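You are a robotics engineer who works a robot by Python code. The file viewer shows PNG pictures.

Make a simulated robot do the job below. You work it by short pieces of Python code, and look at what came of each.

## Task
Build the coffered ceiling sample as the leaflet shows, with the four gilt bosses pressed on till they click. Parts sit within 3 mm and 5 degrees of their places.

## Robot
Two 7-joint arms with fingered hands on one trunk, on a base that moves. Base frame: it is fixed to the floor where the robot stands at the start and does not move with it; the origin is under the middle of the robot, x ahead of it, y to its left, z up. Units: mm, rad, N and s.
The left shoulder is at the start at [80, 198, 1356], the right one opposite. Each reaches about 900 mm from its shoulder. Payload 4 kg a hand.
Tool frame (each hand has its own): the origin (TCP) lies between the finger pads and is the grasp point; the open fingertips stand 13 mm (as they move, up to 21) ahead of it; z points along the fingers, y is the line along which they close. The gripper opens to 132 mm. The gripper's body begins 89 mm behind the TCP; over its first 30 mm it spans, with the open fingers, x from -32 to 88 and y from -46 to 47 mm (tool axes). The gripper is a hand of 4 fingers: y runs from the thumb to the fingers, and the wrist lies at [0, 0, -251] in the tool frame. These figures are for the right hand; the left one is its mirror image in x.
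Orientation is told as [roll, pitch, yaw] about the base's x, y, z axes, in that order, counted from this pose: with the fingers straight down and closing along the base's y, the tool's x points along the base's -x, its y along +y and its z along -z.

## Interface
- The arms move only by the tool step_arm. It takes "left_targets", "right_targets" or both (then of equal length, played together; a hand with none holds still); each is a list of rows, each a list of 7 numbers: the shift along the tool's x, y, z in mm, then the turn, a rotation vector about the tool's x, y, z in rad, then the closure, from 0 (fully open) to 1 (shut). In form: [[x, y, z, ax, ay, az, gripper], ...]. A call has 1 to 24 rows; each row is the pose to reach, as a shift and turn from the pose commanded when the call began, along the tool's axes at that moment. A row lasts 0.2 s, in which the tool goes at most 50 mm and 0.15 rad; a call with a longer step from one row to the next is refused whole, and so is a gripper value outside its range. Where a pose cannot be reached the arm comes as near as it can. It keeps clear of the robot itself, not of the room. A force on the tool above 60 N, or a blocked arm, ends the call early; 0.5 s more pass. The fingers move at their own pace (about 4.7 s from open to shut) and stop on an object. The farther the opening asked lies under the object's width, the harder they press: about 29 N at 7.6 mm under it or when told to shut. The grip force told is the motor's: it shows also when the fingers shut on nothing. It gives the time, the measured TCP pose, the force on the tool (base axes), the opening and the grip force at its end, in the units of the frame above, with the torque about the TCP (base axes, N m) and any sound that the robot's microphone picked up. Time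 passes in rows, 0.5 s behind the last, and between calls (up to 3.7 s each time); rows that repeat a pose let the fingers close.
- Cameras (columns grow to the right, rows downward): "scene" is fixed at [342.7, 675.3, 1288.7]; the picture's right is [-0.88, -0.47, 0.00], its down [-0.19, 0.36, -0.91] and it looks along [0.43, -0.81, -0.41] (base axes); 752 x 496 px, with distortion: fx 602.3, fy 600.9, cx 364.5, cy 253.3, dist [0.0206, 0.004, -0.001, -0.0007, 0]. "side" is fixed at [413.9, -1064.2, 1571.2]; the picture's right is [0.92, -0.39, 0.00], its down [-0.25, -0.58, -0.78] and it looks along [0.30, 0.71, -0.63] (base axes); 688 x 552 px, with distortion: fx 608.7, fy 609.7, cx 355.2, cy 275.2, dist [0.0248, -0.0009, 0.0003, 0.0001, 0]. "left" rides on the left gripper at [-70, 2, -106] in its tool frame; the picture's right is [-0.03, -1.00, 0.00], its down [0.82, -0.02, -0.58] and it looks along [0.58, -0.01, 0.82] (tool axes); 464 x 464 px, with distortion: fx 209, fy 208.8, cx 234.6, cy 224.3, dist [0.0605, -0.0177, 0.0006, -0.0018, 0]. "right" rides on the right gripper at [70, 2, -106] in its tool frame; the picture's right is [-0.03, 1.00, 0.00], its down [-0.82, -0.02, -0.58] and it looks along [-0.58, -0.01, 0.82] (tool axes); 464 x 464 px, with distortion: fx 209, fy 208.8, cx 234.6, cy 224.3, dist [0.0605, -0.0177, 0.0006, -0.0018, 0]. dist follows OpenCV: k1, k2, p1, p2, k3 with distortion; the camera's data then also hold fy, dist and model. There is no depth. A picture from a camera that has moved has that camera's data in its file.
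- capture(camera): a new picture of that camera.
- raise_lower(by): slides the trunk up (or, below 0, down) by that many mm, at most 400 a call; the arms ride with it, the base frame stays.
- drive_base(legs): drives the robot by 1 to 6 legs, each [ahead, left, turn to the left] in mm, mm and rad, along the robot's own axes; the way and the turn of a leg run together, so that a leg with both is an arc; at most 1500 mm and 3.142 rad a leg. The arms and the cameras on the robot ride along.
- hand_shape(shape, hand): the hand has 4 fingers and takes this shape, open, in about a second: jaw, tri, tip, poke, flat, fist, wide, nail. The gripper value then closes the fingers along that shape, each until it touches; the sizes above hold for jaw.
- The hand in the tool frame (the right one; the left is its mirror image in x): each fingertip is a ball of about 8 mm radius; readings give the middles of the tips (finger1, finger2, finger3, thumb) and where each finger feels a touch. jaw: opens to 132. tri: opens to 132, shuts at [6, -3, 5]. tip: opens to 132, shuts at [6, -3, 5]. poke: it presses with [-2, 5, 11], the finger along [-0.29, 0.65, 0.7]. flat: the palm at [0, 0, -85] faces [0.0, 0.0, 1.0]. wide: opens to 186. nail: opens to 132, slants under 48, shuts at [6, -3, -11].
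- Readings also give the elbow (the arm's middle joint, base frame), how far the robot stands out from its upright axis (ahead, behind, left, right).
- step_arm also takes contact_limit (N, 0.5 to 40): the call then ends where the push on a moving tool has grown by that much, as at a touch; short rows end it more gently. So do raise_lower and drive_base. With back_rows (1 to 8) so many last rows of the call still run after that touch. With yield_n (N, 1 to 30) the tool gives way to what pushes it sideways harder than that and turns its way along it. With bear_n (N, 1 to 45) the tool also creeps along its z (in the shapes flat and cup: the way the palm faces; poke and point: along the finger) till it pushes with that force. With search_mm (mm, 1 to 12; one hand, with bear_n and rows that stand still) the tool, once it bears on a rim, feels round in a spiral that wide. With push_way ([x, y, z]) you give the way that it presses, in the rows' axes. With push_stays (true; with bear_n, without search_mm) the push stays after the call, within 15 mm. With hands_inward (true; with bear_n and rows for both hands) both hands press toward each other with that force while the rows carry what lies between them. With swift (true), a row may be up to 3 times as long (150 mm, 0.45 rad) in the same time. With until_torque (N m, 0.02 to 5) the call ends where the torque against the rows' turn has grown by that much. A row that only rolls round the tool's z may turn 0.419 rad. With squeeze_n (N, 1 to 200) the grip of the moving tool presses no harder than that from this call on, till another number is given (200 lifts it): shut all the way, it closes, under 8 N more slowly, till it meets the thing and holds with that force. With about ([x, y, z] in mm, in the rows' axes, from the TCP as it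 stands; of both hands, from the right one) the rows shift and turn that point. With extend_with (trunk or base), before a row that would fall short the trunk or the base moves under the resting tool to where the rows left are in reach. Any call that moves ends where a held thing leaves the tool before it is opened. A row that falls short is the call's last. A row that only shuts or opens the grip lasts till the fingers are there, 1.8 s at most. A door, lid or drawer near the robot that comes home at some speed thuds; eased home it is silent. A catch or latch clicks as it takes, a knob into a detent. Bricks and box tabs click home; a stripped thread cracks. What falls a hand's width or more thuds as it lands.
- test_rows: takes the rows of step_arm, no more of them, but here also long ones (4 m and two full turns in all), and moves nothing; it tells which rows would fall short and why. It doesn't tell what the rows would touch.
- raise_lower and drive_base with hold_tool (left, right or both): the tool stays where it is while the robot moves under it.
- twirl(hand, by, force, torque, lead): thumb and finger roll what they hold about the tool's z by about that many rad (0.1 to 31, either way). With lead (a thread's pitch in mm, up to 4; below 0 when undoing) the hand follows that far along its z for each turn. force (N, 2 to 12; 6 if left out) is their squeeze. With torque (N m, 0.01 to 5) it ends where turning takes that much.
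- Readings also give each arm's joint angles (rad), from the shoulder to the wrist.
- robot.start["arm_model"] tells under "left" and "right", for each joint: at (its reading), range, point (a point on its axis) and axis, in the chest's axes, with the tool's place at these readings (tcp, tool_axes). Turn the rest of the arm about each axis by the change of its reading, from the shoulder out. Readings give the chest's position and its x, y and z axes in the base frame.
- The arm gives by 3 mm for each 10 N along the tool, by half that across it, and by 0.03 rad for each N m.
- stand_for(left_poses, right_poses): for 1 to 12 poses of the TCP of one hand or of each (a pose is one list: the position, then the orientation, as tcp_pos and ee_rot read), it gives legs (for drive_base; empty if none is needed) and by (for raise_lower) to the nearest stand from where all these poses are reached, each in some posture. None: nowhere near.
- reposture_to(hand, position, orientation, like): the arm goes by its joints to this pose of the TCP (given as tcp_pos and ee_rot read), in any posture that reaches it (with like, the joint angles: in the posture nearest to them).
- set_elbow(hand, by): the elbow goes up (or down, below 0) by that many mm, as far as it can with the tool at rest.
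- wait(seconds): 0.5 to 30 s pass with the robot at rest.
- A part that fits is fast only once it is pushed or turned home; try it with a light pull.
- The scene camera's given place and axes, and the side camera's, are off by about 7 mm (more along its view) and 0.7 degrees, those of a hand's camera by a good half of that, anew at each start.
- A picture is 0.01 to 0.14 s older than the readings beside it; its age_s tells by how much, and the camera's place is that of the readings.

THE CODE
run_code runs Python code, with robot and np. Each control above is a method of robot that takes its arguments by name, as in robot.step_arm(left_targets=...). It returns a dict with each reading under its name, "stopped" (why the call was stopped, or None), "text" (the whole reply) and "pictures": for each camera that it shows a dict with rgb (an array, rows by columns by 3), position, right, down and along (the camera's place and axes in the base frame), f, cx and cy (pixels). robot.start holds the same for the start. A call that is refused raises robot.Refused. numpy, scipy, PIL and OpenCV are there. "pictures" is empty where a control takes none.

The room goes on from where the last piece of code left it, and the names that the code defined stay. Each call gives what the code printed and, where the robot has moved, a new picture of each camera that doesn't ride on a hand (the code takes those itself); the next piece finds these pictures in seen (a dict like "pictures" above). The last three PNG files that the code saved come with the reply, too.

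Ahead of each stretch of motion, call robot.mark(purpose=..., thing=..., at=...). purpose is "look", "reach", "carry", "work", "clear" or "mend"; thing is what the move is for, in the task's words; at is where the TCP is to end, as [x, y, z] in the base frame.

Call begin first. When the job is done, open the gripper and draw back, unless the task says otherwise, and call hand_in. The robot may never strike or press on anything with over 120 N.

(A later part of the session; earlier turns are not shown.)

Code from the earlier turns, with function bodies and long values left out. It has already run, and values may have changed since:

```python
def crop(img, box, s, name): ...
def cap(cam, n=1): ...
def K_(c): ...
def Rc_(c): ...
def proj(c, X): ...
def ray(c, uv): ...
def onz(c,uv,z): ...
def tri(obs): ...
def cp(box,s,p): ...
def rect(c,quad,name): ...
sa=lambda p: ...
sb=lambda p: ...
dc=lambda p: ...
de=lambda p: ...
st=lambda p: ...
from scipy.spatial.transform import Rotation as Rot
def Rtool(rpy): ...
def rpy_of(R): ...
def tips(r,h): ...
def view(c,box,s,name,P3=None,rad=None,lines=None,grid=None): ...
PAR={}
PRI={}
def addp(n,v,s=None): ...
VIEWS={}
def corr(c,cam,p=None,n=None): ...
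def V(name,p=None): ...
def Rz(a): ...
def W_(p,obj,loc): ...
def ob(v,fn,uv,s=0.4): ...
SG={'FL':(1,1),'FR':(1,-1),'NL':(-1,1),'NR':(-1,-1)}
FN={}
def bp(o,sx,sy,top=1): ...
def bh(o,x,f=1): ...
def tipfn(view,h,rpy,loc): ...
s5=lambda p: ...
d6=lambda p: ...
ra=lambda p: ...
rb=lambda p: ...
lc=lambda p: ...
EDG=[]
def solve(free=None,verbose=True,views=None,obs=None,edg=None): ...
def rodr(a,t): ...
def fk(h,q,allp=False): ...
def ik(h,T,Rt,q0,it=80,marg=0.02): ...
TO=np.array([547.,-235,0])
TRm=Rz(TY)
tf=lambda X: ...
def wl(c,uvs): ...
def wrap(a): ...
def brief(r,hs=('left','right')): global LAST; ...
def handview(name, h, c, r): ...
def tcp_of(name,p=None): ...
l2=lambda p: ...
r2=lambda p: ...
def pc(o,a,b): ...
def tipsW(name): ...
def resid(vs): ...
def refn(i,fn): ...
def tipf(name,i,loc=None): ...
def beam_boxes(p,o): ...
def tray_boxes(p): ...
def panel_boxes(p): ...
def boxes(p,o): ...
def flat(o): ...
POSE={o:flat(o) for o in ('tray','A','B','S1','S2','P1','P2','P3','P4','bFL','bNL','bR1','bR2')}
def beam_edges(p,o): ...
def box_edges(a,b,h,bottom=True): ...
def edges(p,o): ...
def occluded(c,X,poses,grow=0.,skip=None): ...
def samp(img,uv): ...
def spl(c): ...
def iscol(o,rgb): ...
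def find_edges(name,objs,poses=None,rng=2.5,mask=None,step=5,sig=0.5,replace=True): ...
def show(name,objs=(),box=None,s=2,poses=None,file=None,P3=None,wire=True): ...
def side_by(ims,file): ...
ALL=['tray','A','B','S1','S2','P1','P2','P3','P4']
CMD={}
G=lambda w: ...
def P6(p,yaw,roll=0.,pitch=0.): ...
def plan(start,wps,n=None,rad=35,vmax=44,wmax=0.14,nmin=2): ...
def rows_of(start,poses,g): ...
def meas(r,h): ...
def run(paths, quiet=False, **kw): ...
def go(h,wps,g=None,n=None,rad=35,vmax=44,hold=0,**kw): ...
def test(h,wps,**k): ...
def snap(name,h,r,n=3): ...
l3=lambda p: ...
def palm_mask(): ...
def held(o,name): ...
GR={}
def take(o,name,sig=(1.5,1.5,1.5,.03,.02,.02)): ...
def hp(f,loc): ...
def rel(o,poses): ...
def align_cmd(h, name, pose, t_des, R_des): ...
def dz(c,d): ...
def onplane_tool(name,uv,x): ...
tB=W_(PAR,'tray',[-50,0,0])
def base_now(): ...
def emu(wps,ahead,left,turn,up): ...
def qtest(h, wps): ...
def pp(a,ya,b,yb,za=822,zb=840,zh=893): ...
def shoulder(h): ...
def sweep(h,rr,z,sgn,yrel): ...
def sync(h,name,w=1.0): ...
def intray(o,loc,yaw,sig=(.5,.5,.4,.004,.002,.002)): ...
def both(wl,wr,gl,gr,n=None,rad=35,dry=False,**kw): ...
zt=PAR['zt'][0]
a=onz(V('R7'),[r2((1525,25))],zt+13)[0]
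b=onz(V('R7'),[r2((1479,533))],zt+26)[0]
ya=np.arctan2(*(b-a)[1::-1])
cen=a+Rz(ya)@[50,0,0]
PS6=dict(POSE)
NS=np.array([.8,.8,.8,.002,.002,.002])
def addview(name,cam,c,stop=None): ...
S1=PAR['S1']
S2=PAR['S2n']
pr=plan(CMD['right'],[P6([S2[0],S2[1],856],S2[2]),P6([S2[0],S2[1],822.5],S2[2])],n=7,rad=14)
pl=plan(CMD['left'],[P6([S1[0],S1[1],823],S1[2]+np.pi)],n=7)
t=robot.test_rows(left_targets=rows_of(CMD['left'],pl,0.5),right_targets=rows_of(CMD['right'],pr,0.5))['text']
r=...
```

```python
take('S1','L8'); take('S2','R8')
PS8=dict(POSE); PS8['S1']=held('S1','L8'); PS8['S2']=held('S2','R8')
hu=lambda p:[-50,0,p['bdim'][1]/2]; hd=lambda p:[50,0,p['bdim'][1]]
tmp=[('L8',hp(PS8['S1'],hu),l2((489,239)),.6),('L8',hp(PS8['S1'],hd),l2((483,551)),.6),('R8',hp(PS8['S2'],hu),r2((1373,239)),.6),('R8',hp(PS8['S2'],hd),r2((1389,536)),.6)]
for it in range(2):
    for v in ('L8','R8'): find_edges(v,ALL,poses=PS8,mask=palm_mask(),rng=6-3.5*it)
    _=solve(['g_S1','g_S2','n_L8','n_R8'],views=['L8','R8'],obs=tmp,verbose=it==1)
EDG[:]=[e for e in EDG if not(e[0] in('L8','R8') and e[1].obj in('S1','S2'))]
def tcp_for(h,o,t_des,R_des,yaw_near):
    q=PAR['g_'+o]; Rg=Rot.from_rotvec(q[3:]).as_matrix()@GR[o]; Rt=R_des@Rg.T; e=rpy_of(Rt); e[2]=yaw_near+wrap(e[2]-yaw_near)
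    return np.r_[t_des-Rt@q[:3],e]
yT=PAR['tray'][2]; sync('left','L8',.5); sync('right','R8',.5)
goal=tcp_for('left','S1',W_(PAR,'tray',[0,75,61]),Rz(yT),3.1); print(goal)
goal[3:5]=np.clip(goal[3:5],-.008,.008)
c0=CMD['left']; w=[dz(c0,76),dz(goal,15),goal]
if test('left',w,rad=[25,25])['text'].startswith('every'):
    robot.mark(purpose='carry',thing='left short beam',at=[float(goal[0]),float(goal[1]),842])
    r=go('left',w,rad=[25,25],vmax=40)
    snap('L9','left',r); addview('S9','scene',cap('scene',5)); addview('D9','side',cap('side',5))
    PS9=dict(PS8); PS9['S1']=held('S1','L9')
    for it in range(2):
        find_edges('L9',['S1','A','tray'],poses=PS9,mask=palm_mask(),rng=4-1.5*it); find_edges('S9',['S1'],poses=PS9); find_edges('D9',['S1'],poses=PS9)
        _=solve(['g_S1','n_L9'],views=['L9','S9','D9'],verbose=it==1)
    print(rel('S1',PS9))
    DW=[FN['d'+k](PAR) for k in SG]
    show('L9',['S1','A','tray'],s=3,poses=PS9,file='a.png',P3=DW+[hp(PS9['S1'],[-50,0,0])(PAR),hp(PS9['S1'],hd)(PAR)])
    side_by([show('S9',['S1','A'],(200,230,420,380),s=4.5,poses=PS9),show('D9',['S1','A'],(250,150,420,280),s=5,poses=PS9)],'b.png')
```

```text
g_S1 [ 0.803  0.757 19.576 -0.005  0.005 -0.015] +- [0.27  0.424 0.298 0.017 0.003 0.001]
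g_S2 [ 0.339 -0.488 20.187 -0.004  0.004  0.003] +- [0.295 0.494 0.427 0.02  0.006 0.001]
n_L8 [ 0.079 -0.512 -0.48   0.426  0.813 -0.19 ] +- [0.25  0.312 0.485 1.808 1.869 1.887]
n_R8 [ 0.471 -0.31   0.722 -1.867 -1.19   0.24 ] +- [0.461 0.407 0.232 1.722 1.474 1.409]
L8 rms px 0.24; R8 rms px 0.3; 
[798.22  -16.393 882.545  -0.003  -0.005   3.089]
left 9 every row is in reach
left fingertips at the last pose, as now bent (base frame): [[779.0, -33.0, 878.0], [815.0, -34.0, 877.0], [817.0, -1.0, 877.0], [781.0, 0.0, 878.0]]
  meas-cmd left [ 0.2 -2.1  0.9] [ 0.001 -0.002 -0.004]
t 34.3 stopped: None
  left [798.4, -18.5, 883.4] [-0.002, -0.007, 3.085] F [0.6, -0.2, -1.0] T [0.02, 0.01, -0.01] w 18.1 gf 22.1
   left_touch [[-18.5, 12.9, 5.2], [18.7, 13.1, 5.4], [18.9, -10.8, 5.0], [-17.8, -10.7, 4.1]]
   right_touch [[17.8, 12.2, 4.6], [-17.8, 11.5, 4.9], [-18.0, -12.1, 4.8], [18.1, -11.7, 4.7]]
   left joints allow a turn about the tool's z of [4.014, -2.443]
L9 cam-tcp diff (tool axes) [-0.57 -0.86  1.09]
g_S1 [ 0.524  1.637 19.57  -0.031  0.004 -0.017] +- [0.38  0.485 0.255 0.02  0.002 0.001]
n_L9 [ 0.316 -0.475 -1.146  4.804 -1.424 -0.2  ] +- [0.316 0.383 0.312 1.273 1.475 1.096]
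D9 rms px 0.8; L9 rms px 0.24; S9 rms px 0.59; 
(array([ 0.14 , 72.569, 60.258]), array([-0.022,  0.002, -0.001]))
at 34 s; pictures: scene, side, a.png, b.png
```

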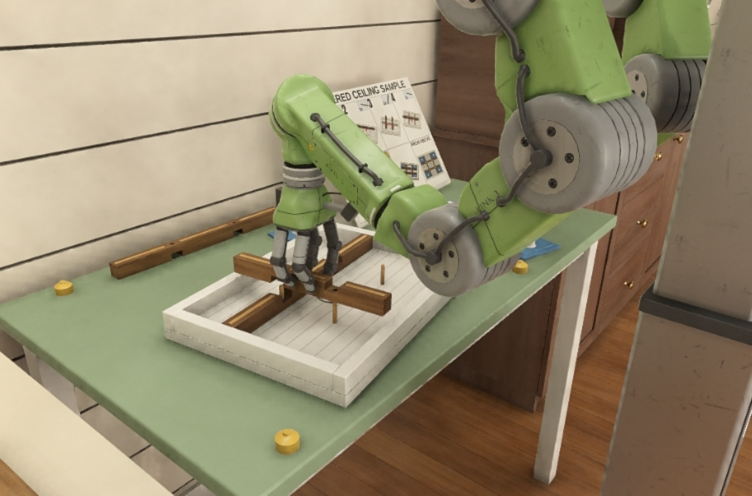

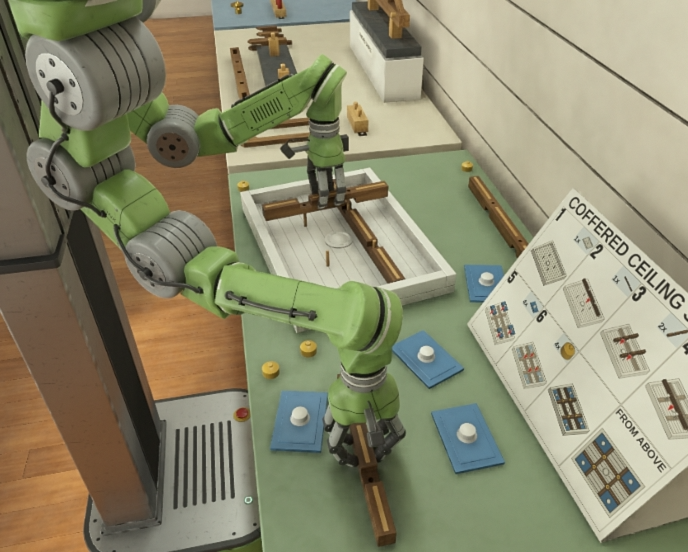

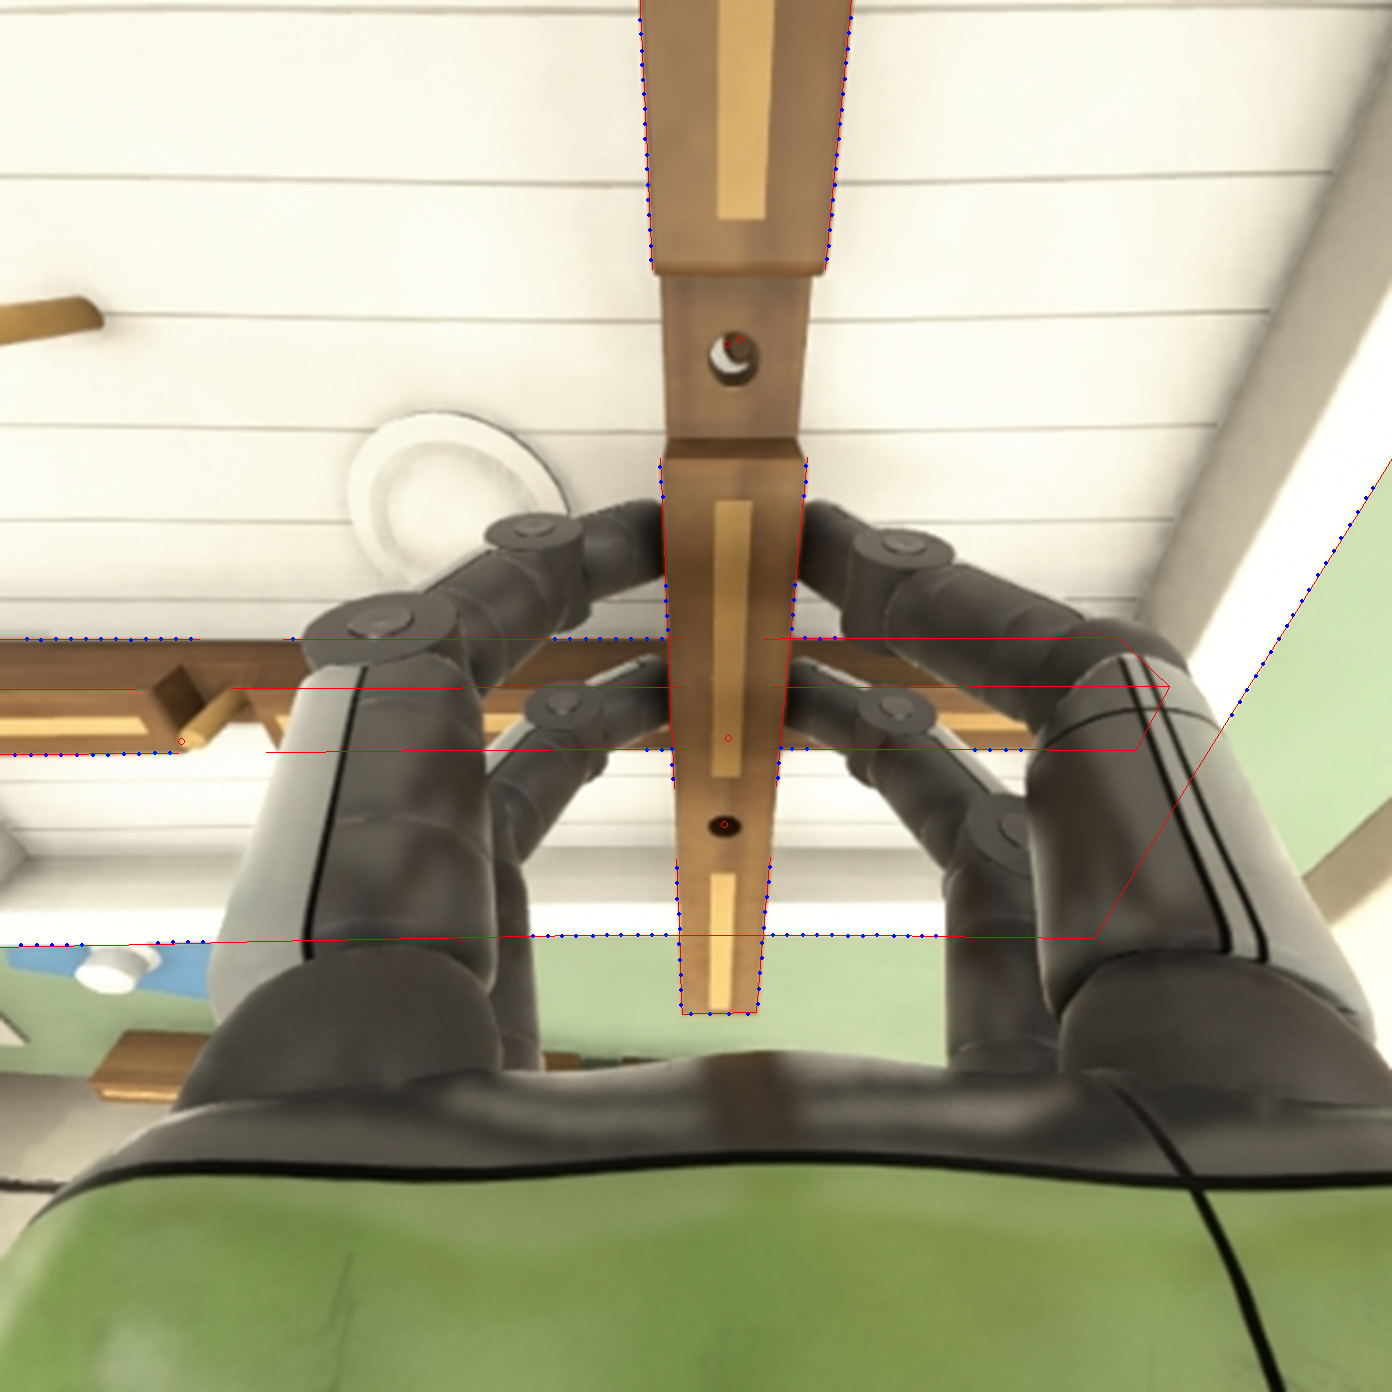

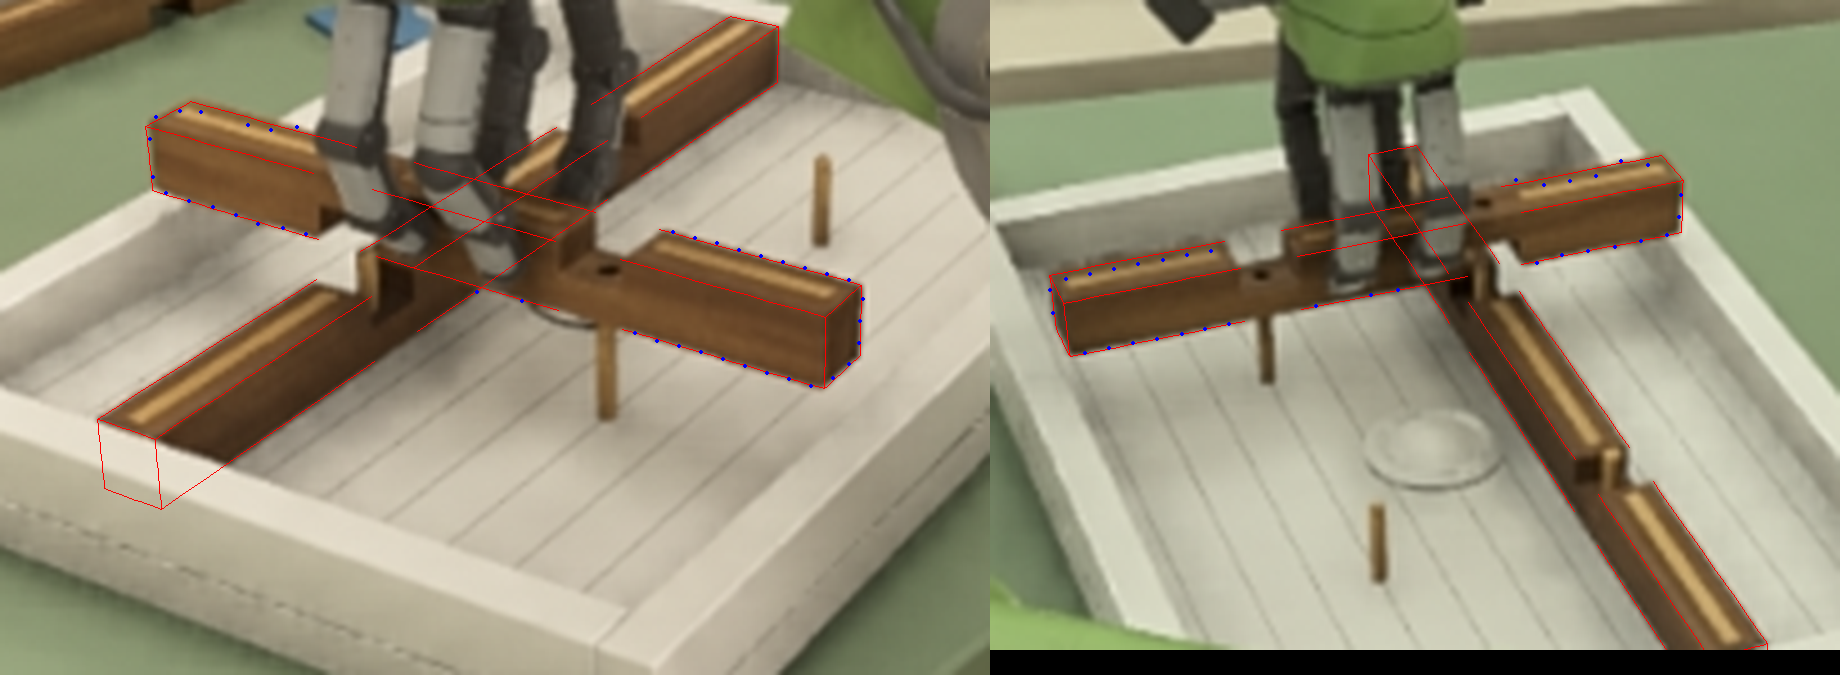

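```python
def iscol(o,rgb):
    r_,g_,b_=rgb[...,0],rgb[...,1],rgb[...,2]
    if o=='tray': return (rgb.min(-1)>105)&(np.abs(r_-g_)<16)&(g_-b_<36)
    if o[0]=='P': return (b_>r_*1.3)&(b_>g_)
    return (r_>g_*1.12)&(r_>b_*1.5)
ob('L9',hp(PS9['S1'],hu),l3((733,358)),.6); ob('L9',hp(PS9['S1'],hd),l3((725,826)),.6)
ob('L9',FN['dNL'],l3((739,341)),.8); ob('L9',FN['dFR'],l3((189,742)),.8); ob('L9',FN['dNRb'],l3((87,312)),.8)
find_edges('L9',['S1','A','tray'],poses=PS9,mask=palm_mask()); find_edges('S9',['S1'],poses=PS9); find_edges('D9',['S1'],poses=PS9)
_=solve(['g_S1','n_L9'],views=['L9','S9','D9']); print(rel('S1',PS9)); resid(['L9'])
show('L9',[],(220,95,270,145),s=14,file='a.png',P3=[FN['dNL'](PAR),hp(PS9['S1'],[-50,0,0])(PAR)])
```

```text
g_S1 [ 0.796  1.102 19.849 -0.01   0.006 -0.017] +- [0.217 0.357 0.2   0.015 0.002 0.001]
n_L9 [-0.017 -0.213 -0.402  2.225 -0.314 -2.072] +- [0.252 0.318 0.24  1.082 1.315 1.025]
D9 rms px 0.66; L9 rms px 0.32; S9 rms px 0.41; 
(array([-0.05 , 72.889, 60.652]), array([-0.003,  0.001, -0.003]))
178 L9 [749. -17. 876.] [244. 119.] [-0.   0.1]
179 L9 [849. -21. 888.] [241.3 275. ] [-0.2 -0.5]
180 L9 [749. -15. 857.] [246.  113.3] [0.2 0.2]
181 L9 [ 843. -169.  857.] [ 62.7 247. ] [-0.8 -0.2]
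182 L9 [ 743. -165.  821.] [ 28.7 103.7] [-2.6 -0.9]
at 34 s; pictures: a.png
```

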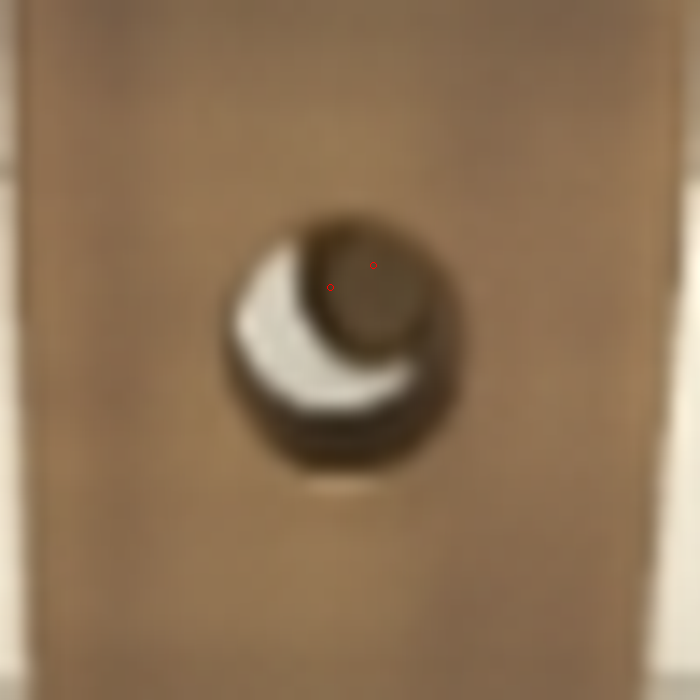

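```python
tr,er=rel('S1',PS9)
c=align_cmd('left','L9',PS9['S1'](PAR),W_(PAR,'tray',[0,74.8,tr[2]]),Rz(yT))
def descent(c,D):
    ds=[1,2.5,5,7.5,10.5]+list(np.arange(14.5,D-5,4.5))+[D-3,D-1.2,D]
    return [dz(c,-d) for d in ds]
r=run({'left':(descent(c,tr[2]-18.9+0.6),1)},contact_limit=8)
snap('L10','left',r); PS10=dict(PS8); PS10['S1']=held('S1','L10'); print(rel('S1',PS10))
show('L10',['A','S1','tray'],s=2,poses=PS10,file='a.png')
```

```text
correction [ 0.097  1.841  0.003 -0.003  0.001  0.003]
  meas-cmd left [-0.1 -1.4  2.1] [ 0.004  0.001 -0.002]
t 37.3 stopped: None
  left [798.2, -16.0, 842.3] [-0.003, -0.004, 3.09] F [-0.5, -1.6, 4.0] T [-0.07, 0.04, 0.0] w 18.2 gf 21.4
   left_touch [[-19.0, 12.6, 4.4], [18.5, 13.6, 5.1], [18.3, -11.1, 3.5], [-18.2, -10.6, 4.2]]
   right_touch [[18.0, 12.0, 5.0], [-18.3, 12.0, 4.3], [-18.5, -12.0, 4.7], [17.5, -12.1, 4.9]]
   left joints allow a turn about the tool's z of [4.189, -2.443]
L10 cam-tcp diff (tool axes) [ 0.52 -1.65  1.28]
(array([ 0.253, 75.866, 19.845]), array([-0.005, -0.002,  0.004]))
at 37 s; pictures: scene, side, a.png
```

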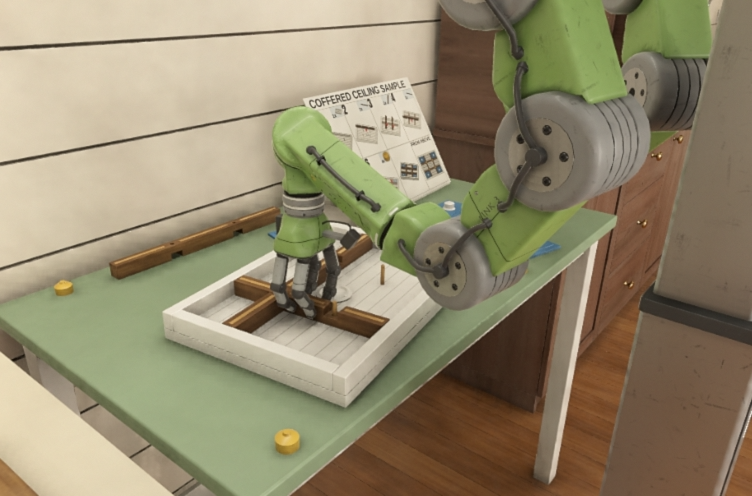

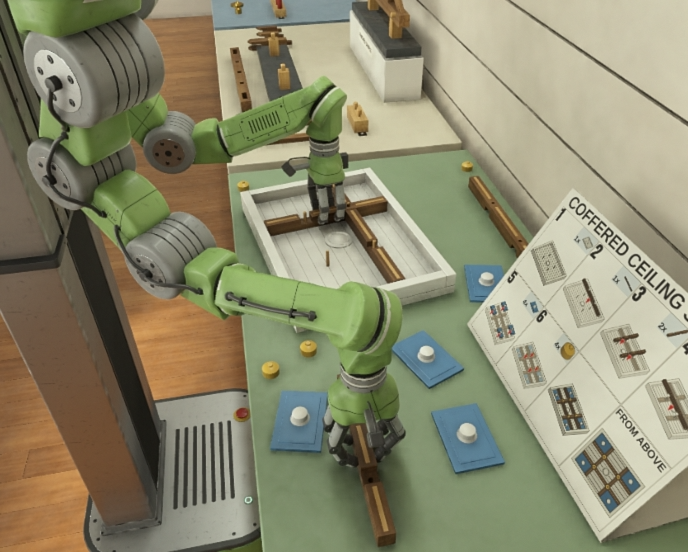

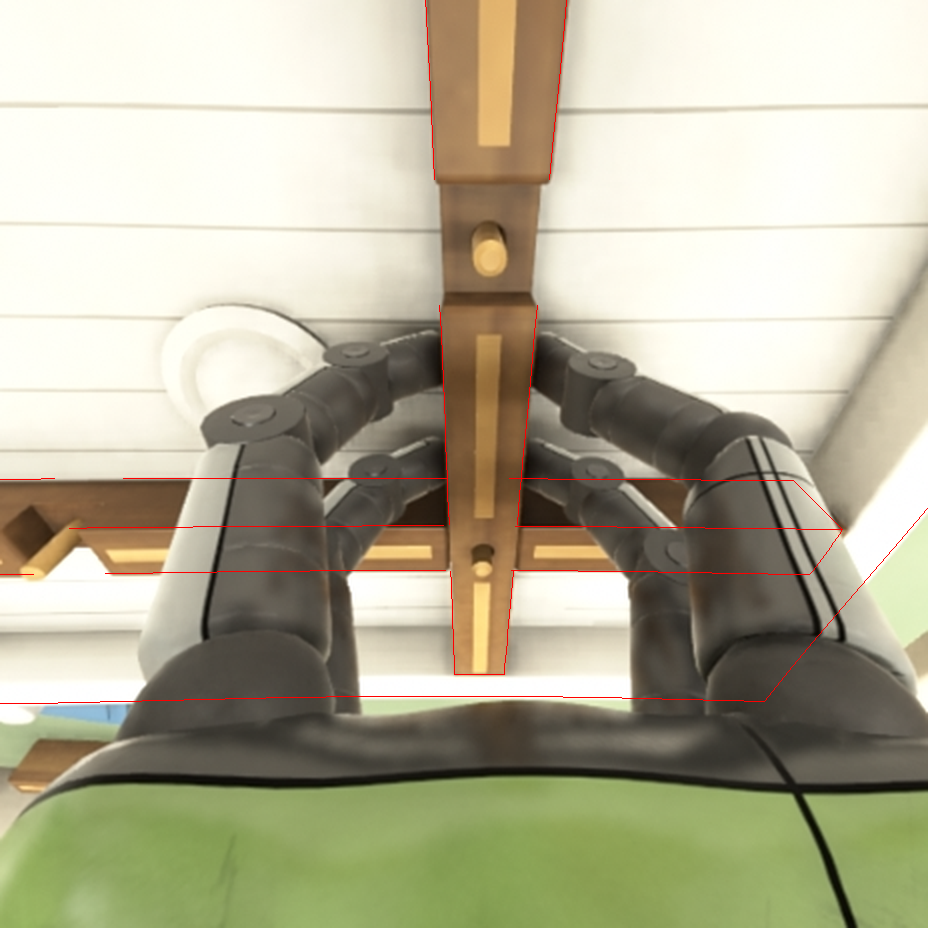

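```python
intray('S1',(0,75),0.)
tw=lambda d,l,z:TO+TRm@np.array([d,l,z])
def arc(h,a,b,z,rmin=362,k=5):
    s=shoulder(h); pa=a[:2]-s[:2]; pb=b[:2]-s[:2]; out=[]
    for u in np.linspace(0,1,k+2)[1:-1]:
        p=pa+(pb-pa)*u; az=wrap(np.arctan2(p[1],p[0])-base_now()[2])*(1 if h=='left' else -1)
        need=rmin if az>0 else rmin+az*120
        p=p*max(1,need/np.linalg.norm(p)); q=a+(b-a)*u; q[:2]=s[:2]+p; q[2]=z; out.append(q)
    return out
def duo(pl,gl,pr,gr,dry=False,**kw):
    n=max(len(pl),len(pr)); pad=lambda a,m:np.concatenate([a,np.repeat(np.array(a)[-1:],n-m,0)])
    gl=pad(np.broadcast_to(gl,(len(pl),)),len(pl)); gr=pad(np.broadcast_to(gr,(len(pr),)),len(pr)); pl=pad(pl,len(pl)); pr=pad(pr,len(pr))
    ii=np.unique(np.linspace(0,n-1,min(n,24)).round().astype(int))
    t=robot.test_rows(left_targets=rows_of(CMD['left'],pl[ii],0.5),right_targets=rows_of(CMD['right'],pr[ii],0.5))['text']; print(n,t.split('fingertips')[0][:500])
    if dry or not t.startswith('every'): return None
    return run({'left':(pl,gl),'right':(pr,gr)},**kw)
goal=tcp_for('right','S2',W_(PAR,'tray',[0,-75,61]),Rz(yT),0.); print(goal)
c0=CMD['right']; wr=[dz(c0,76)]+arc('right',c0,goal,899)+[dz(goal,16),goal]
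pr=plan(c0,wr,rad=25,vmax=42)
l0=CMD['left']; wl=[P6([l0[0],l0[1],900],l0[5]),P6(tw(330,330,905),1.45)]
pl=np.r_[[dz(l0,.5)],plan(dz(l0,.5),wl,n=len(pr)-1,rad=14)]
robot.mark(purpose='clear',thing='left short beam',at=[float(x) for x in tw(330,330,905)])
r=run({'left':([dz(l0,.5)],G(37))})
robot.mark(purpose='carry',thing='right short beam',at=[float(goal[0]),float(goal[1]),842])
r=duo(plan(CMD['left'],wl,n=len(pr)-2,rad=14),G(37),pr,1)
def hover_fit(h,o,tag,r,others,extra=()):
    v=h[0].upper()+tag; snap(v,h,r); addview('S'+tag,'scene',cap('scene',5)); addview('D'+tag,'side',cap('side',5))
    PS=dict(POSE); PS[o]=held(o,v); vs=[v,'S'+tag,'D'+tag]; free=['g_'+o,'n_'+v]
    for h2 in extra:
        v2=h2[0].upper()+tag; snap(v2,h2,r); vs.append(v2); free.append('n_'+v2)
    for it in range(2):
        for x in vs: find_edges(x,[o]+(others if x[0] in 'LR' else []),poses=PS,mask=palm_mask() if x[0] in 'LR' else None,rng=(4.5-2*it) if x[0] in 'LR' else 2.5)
        solve(free,views=vs,verbose=it==1)
    print(rel(o,PS)); return PS,vs,free
if r:
    PS11,vs,free=hover_fit('right','S2','11',r,['A','S1','tray'],['left'])
    show('R11',['S2','A','tray'],s=3,poses=PS11,file='a.png',P3=DW+[hp(PS11['S2'],[-50,0,0])(PAR),hp(PS11['S2'],hd)(PAR)])
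    side_by([show('L11',['S2','A','S1'],poses=PS11,P3=DW),show('D11',['S2','A'],(250,180,440,330),s=5,poses=PS11)],'b.png')
```

```text
[ 793.516 -166.452  883.149   -0.004   -0.005   -0.036]
  meas-cmd left [-0.4  1.1 -0.8] [0.002 0.001 0.   ]
t 39.5 stopped: None
  left [797.9, -13.5, 839.9] [-0.005, -0.004, 3.092] F [0.2, 0.0, 0.2] T [0.02, 0.0, 0.01] w 35.8 gf 0.0
   right_touch [[17.5, 11.5, 4.9], [-18.3, 11.8, 4.3], [-18.4, -12.1, 4.7], [18.5, -11.3, 4.3]]
   left joints allow a turn about the tool's z of [4.189, -2.443]
15 every row is in reach
left 
  meas-cmd left [0.2 1.9 0.7] [-0.002 -0.006 -0.002]
  meas-cmd right [0.8 0.6 0.7] [ 0.    -0.     0.003]
t 43.0 stopped: None
  left [935.9, 25.1, 905.7] [-0.002, -0.006, 1.448] F [0.0, 0.2, -0.9] T [-0.02, 0.0, -0.02] w 36.0 gf 0.0
  right [794.3, -165.9, 883.8] [-0.004, -0.005, -0.033] F [-0.5, -0.2, -1.3] T [0.01, 0.01, 0.0] w 20.1 gf 21.6
   right_touch [[17.3, 11.6, 4.4], [-18.0, 12.1, 4.2], [-17.9, -11.7, 6.1], [17.5, -12.0, 3.9]]
   left joints allow a turn about the tool's z of [2.269, -4.189]
   right joints allow a turn about the tool's z of [2.269, -4.189]
R11 cam-tcp diff (tool axes) [ 0.76 -0.88 -0.86]
L11 cam-tcp diff (tool axes) [ 0.84  1.   -0.39]
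g_S2 [ 1.239 -0.341 20.6    0.001  0.     0.004] +- [0.287 0.433 0.168 0.017 0.002 0.001]
n_R11 [ 0.583  1.147 -0.689 -5.999  0.342 -5.13 ] +- [0.295 0.351 0.14  1.147 1.171 0.97 ]
n_L11 [ 0.486  0.104 -1.227 -1.744 -0.467 -0.197] +- [0.266 0.28  0.24  1.31  1.273 0.678]
D11 rms px 0.26; L11 rms px 0.53; R11 rms px 0.46; S11 rms px 0.58; 
(array([ -0.   , -74.661,  60.984]), array([-0.011, -0.004, -0.004]))
at 43 s; pictures: scene, side, a.png, b.png
```

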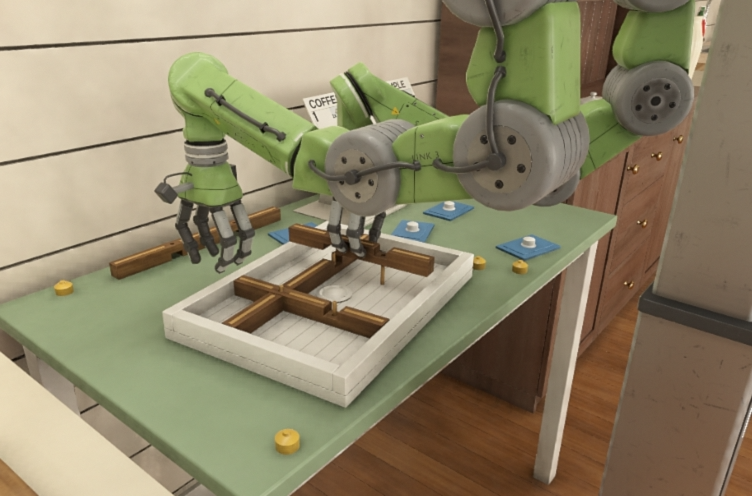

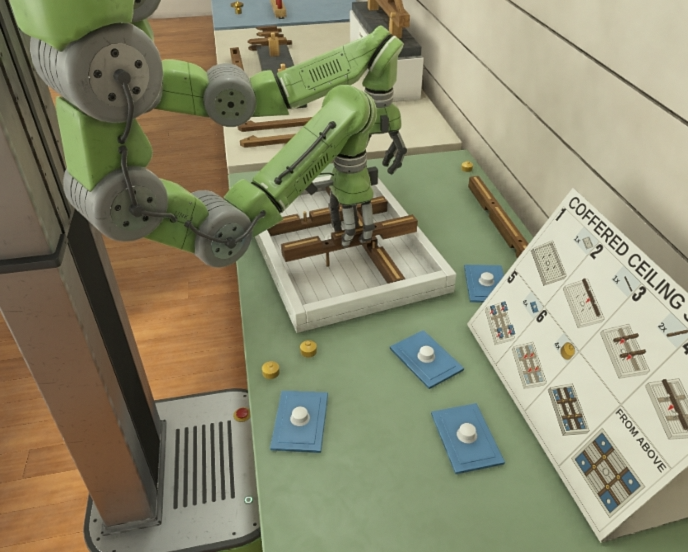

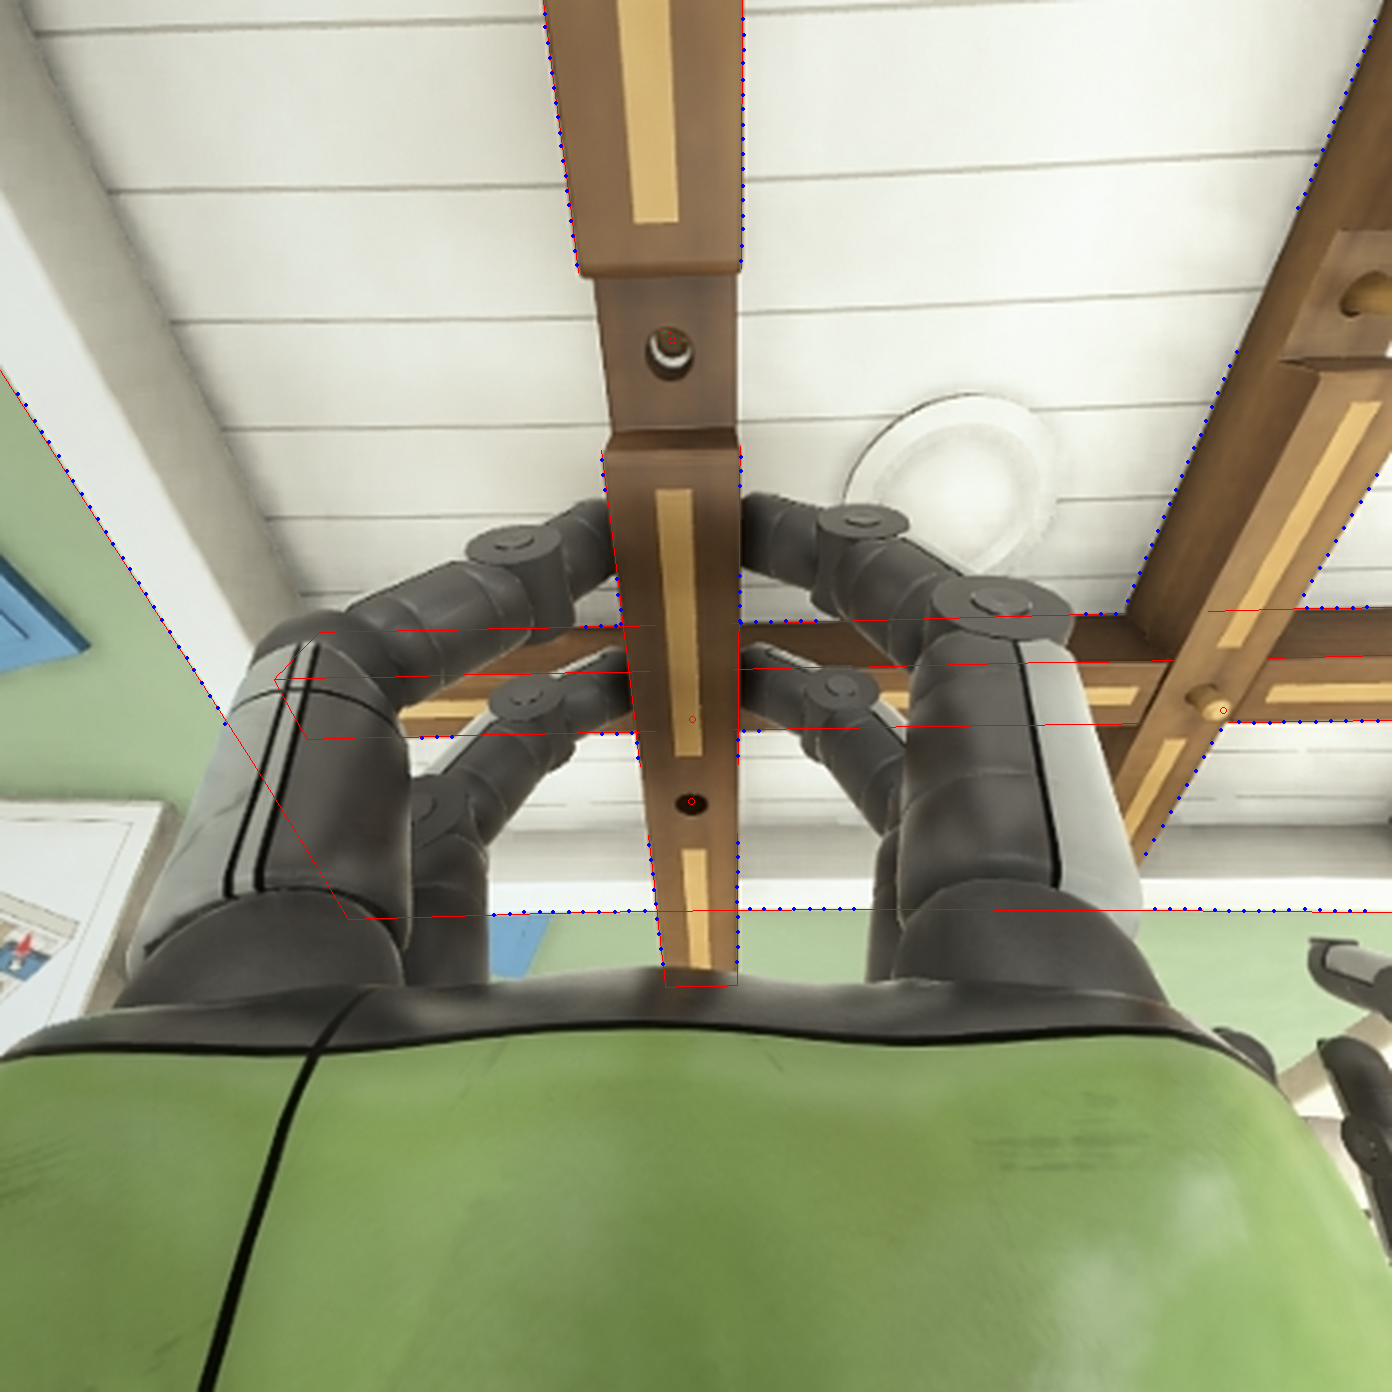

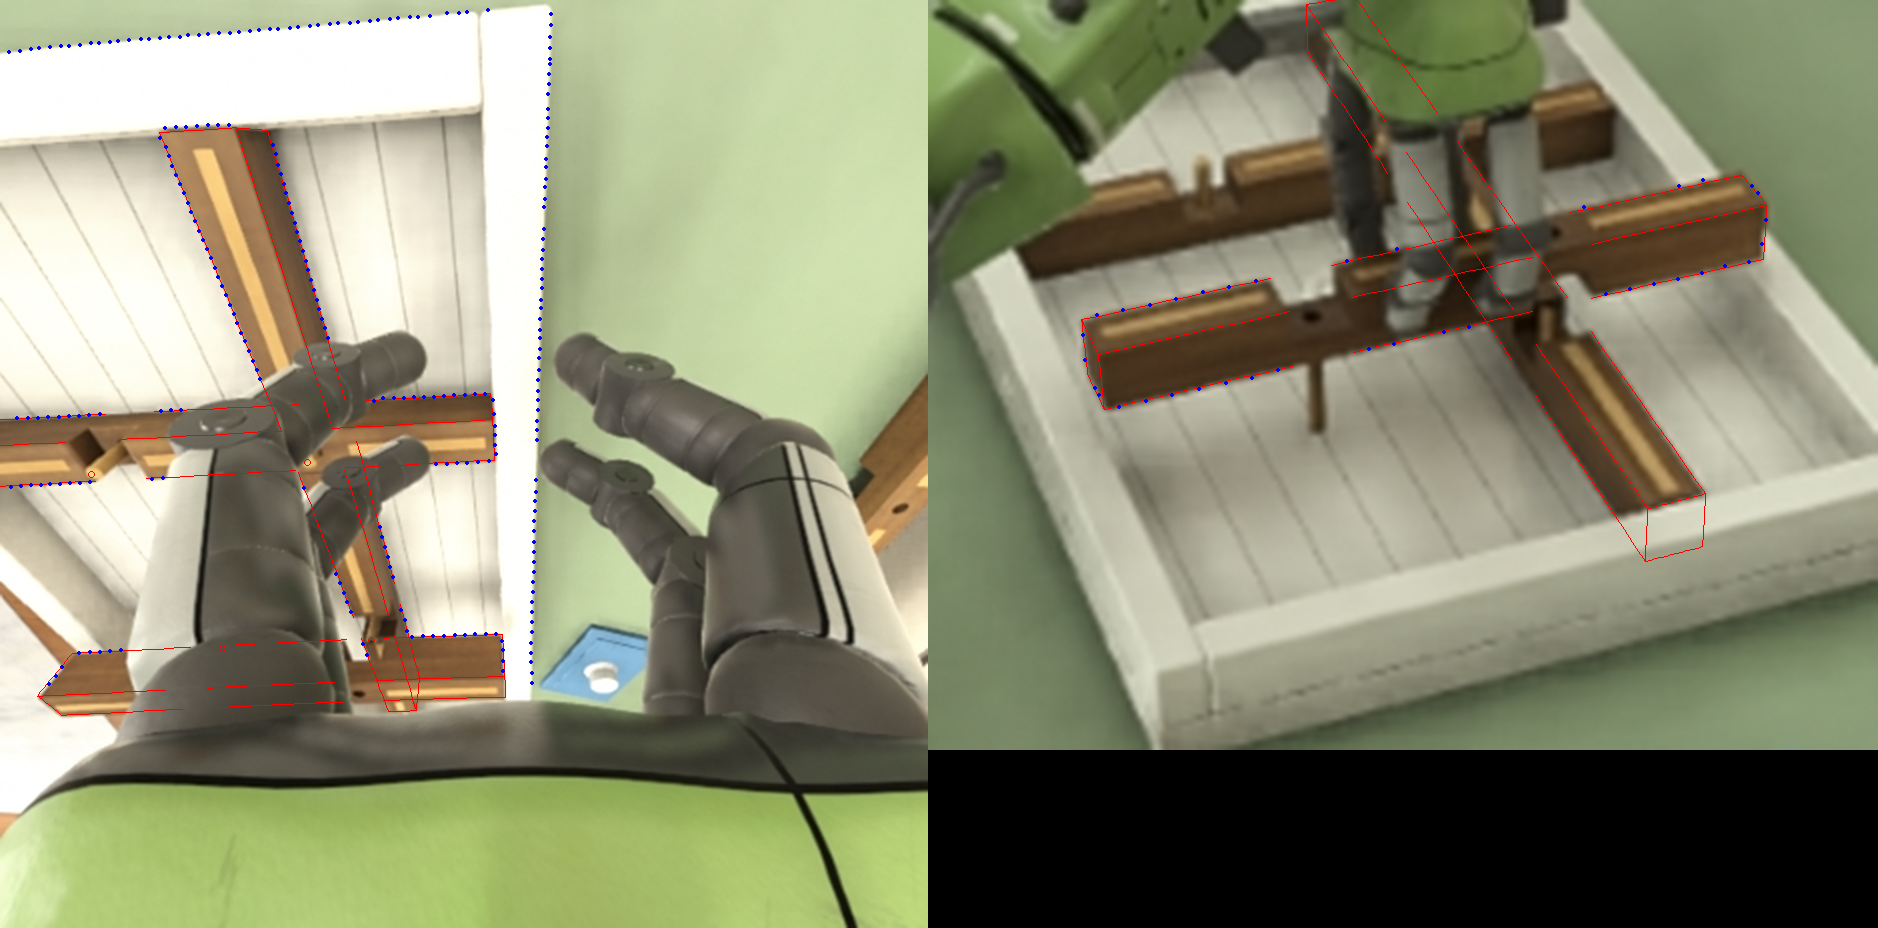

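```python
ob('R11',hp(PS11['S2'],hu),l3((669,353)),.6); ob('R11',hp(PS11['S2'],hd),l3((691,804)),.6)
ob('R11',FN['dNR'],l3((671,339)),.7); ob('R11',FN['dFL'],l3((1218,711)),.8)
_=solve(free+['i_S1','i_A'],views=vs+['L6','R6','L7','L9','S7','D7']); tr,er=rel('S2',PS11); print(tr,er)
if abs(tr[0])<2 and abs(tr[1]+75)<2:
    c=align_cmd('right','R11',PS11['S2'](PAR),W_(PAR,'tray',[0,-75,tr[2]]),Rz(yT)@Rot.from_euler('xyz',er*[.5,.3,.2]).as_matrix())
    r=run({'right':(descent(c,tr[2]-18.9+0.3),1)},contact_limit=8)
    snap('R12','right',r); PS12=dict(POSE); PS12['S2']=held('S2','R12'); print(rel('S2',PS12))
    show('R12',['A','S2','tray'],s=2,poses=PS12,file='a.png')
```

```text
g_S2 [ 1.006 -0.377 20.698  0.002  0.001  0.005] +- [0.214 0.371 0.218 0.015 0.002 0.001]
n_R11 [ 0.177  0.794 -0.477 -4.254 -0.808 -2.99 ] +- [0.274 0.32  0.243 1.167 1.304 1.055]
n_L11 [ 0.748  0.308 -0.842 -2.052  0.438 -0.218] +- [0.289 0.316 0.329 1.461 1.41  0.748]
i_S1 [ 0.893  0.037  0.637  0.    -0.003  0.002] +- [0.225 0.194 0.262 0.004 0.002 0.001]
i_A [0.292 0.978 1.132 0.005 0.001 0.001] +- [0.112 0.133 0.126 0.004 0.001 0.   ]
D11 rms px 0.23; D7 rms px 0.51; L11 rms px 0.28; L6 rms px 0.38; L7 rms px 0.22; L9 rms px 0.31; R11 rms px 0.42; R6 rms px 0.45; S11 rms px 0.6; S7 rms px 0.49; 
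[ -0.015 -74.691  61.169] [-0.01  -0.004 -0.002]
correction [ 0.061 -0.415 -0.     0.005  0.003  0.002]
  meas-cmd right [0.  1.7 1.9] [ 0.001 -0.     0.001]
t 46.1 stopped: None
  right [793.6, -165.2, 842.5] [0.002, -0.002, -0.033] F [2.6, -1.0, 4.2] T [0.04, 0.02, -0.01] w 20.7 gf 22.2
   right_touch [[17.5, 12.2, 4.5], [-18.1, 12.7, 4.9], [-17.9, -11.6, 4.8], [17.6, -12.2, 4.6]]
   right joints allow a turn about the tool's z of [2.094, -4.189]
R12 cam-tcp diff (tool axes) [-0.37 -1.59 -0.34]
(array([ -0.498, -74.308,  20.005]), array([ 0.   , -0.   ,  0.001]))
at 46 s; pictures: scene, side, a.png
```

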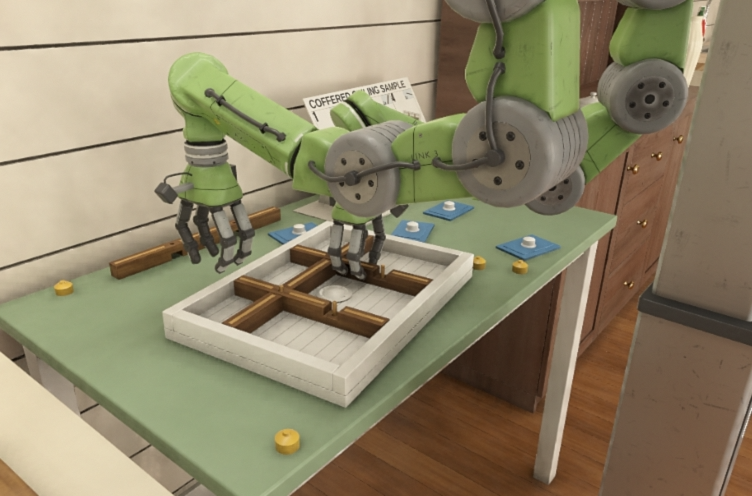

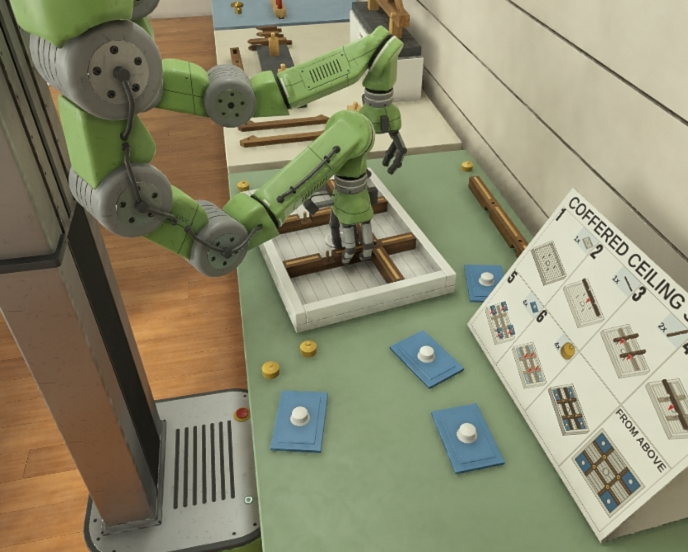

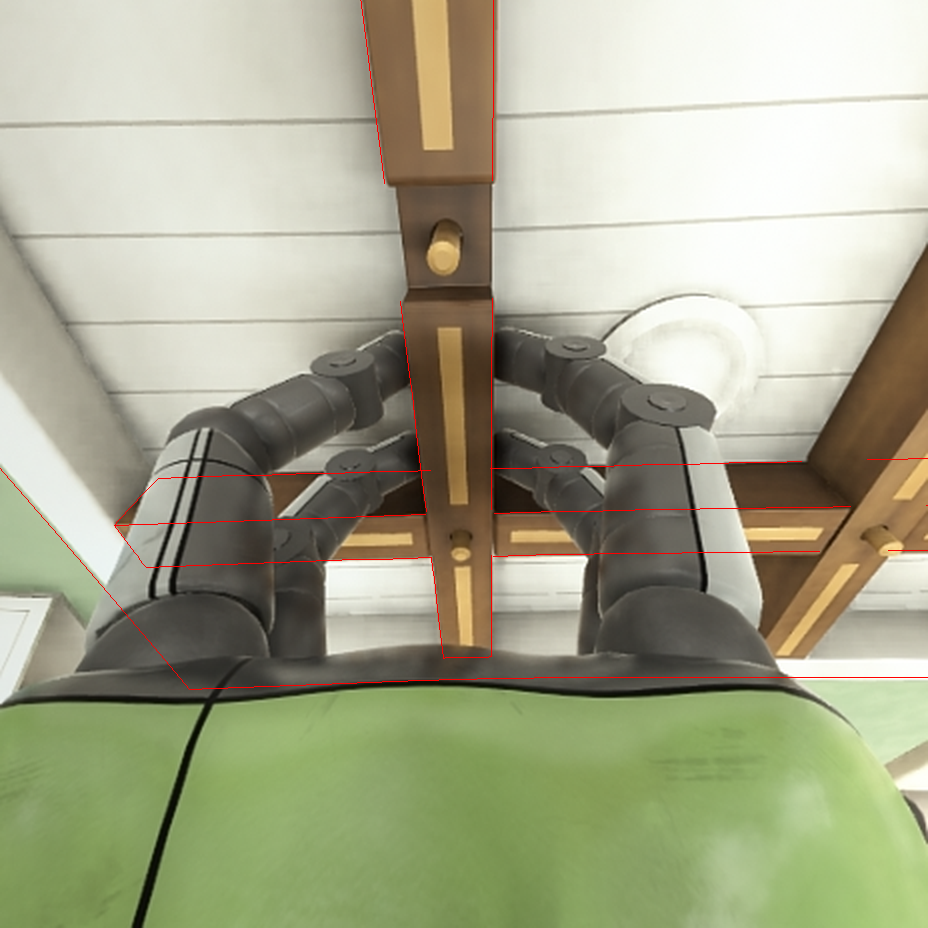

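```python
intray('S2',(0,-75),0.)
b=base_now(); bt=tf([b[0],b[1],0]); print(bt)
leg=np.array([-60,137])-bt[:2]; print(leg)
r0=CMD['right']; wait_=P6(tw(316-leg[0]-15,-322-leg[1]+10,915),-0.18)
wr=[P6([r0[0],r0[1],905],r0[5])]+arc('right',r0,wait_,910)+[wait_]
if test('right',wr,rad=20)['text'].startswith('every'):
    robot.mark(purpose='clear',thing='right short beam',at=[float(x) for x in wait_[:3]])
    ps=np.r_[[r0],plan(r0,wr,rad=[14]+[25]*5)]
    r=run({'right':(ps,G(37))})
B=PAR['B']; P4=PAR['P4']; cFL=W_(PAR,'tray',[100.5,143,0]); cFR=W_(PAR,'tray',[100.5,-143,0]); bF=PAR['bFL']
stn=(leg[0],leg[1],0,0)
J=pp(B,B[2],tB,yT+np.pi/2,zh=899)+pp(P4,P4[2]+np.pi/2,cFL,yT+np.pi,zh=890)+[P6([bF[0],bF[1],890],3.0),P6([bF[0],bF[1],816],3.0)]
print(qtest('left',emu(J,*stn)))
```

```text
[-189.881  110.952    0.   ]
[129.881  26.048]
right 14 every row is in reach
right fingertips at the last pose, as now bent (base frame): [[632.0, -580.0, 910.0], [667.0, -587.0, 910.0], [661.0, -620.0, 910.0], [626.0, -613.0, 911.0]]
  meas-cmd right [-0.9  0.1  0.3] [0.003 0.003 0.008]
t 51.0 stopped: None
  right [647.0, -600.1, 915.3] [0.003, 0.003, -0.172] F [0.2, -0.1, -0.1] T [-0.01, 0.01, 0.04] w 37.1 gf 0.0
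   right joints allow a turn about the tool's z of [3.316, -2.967]
ok
at 51 s; pictures: scene, side
```

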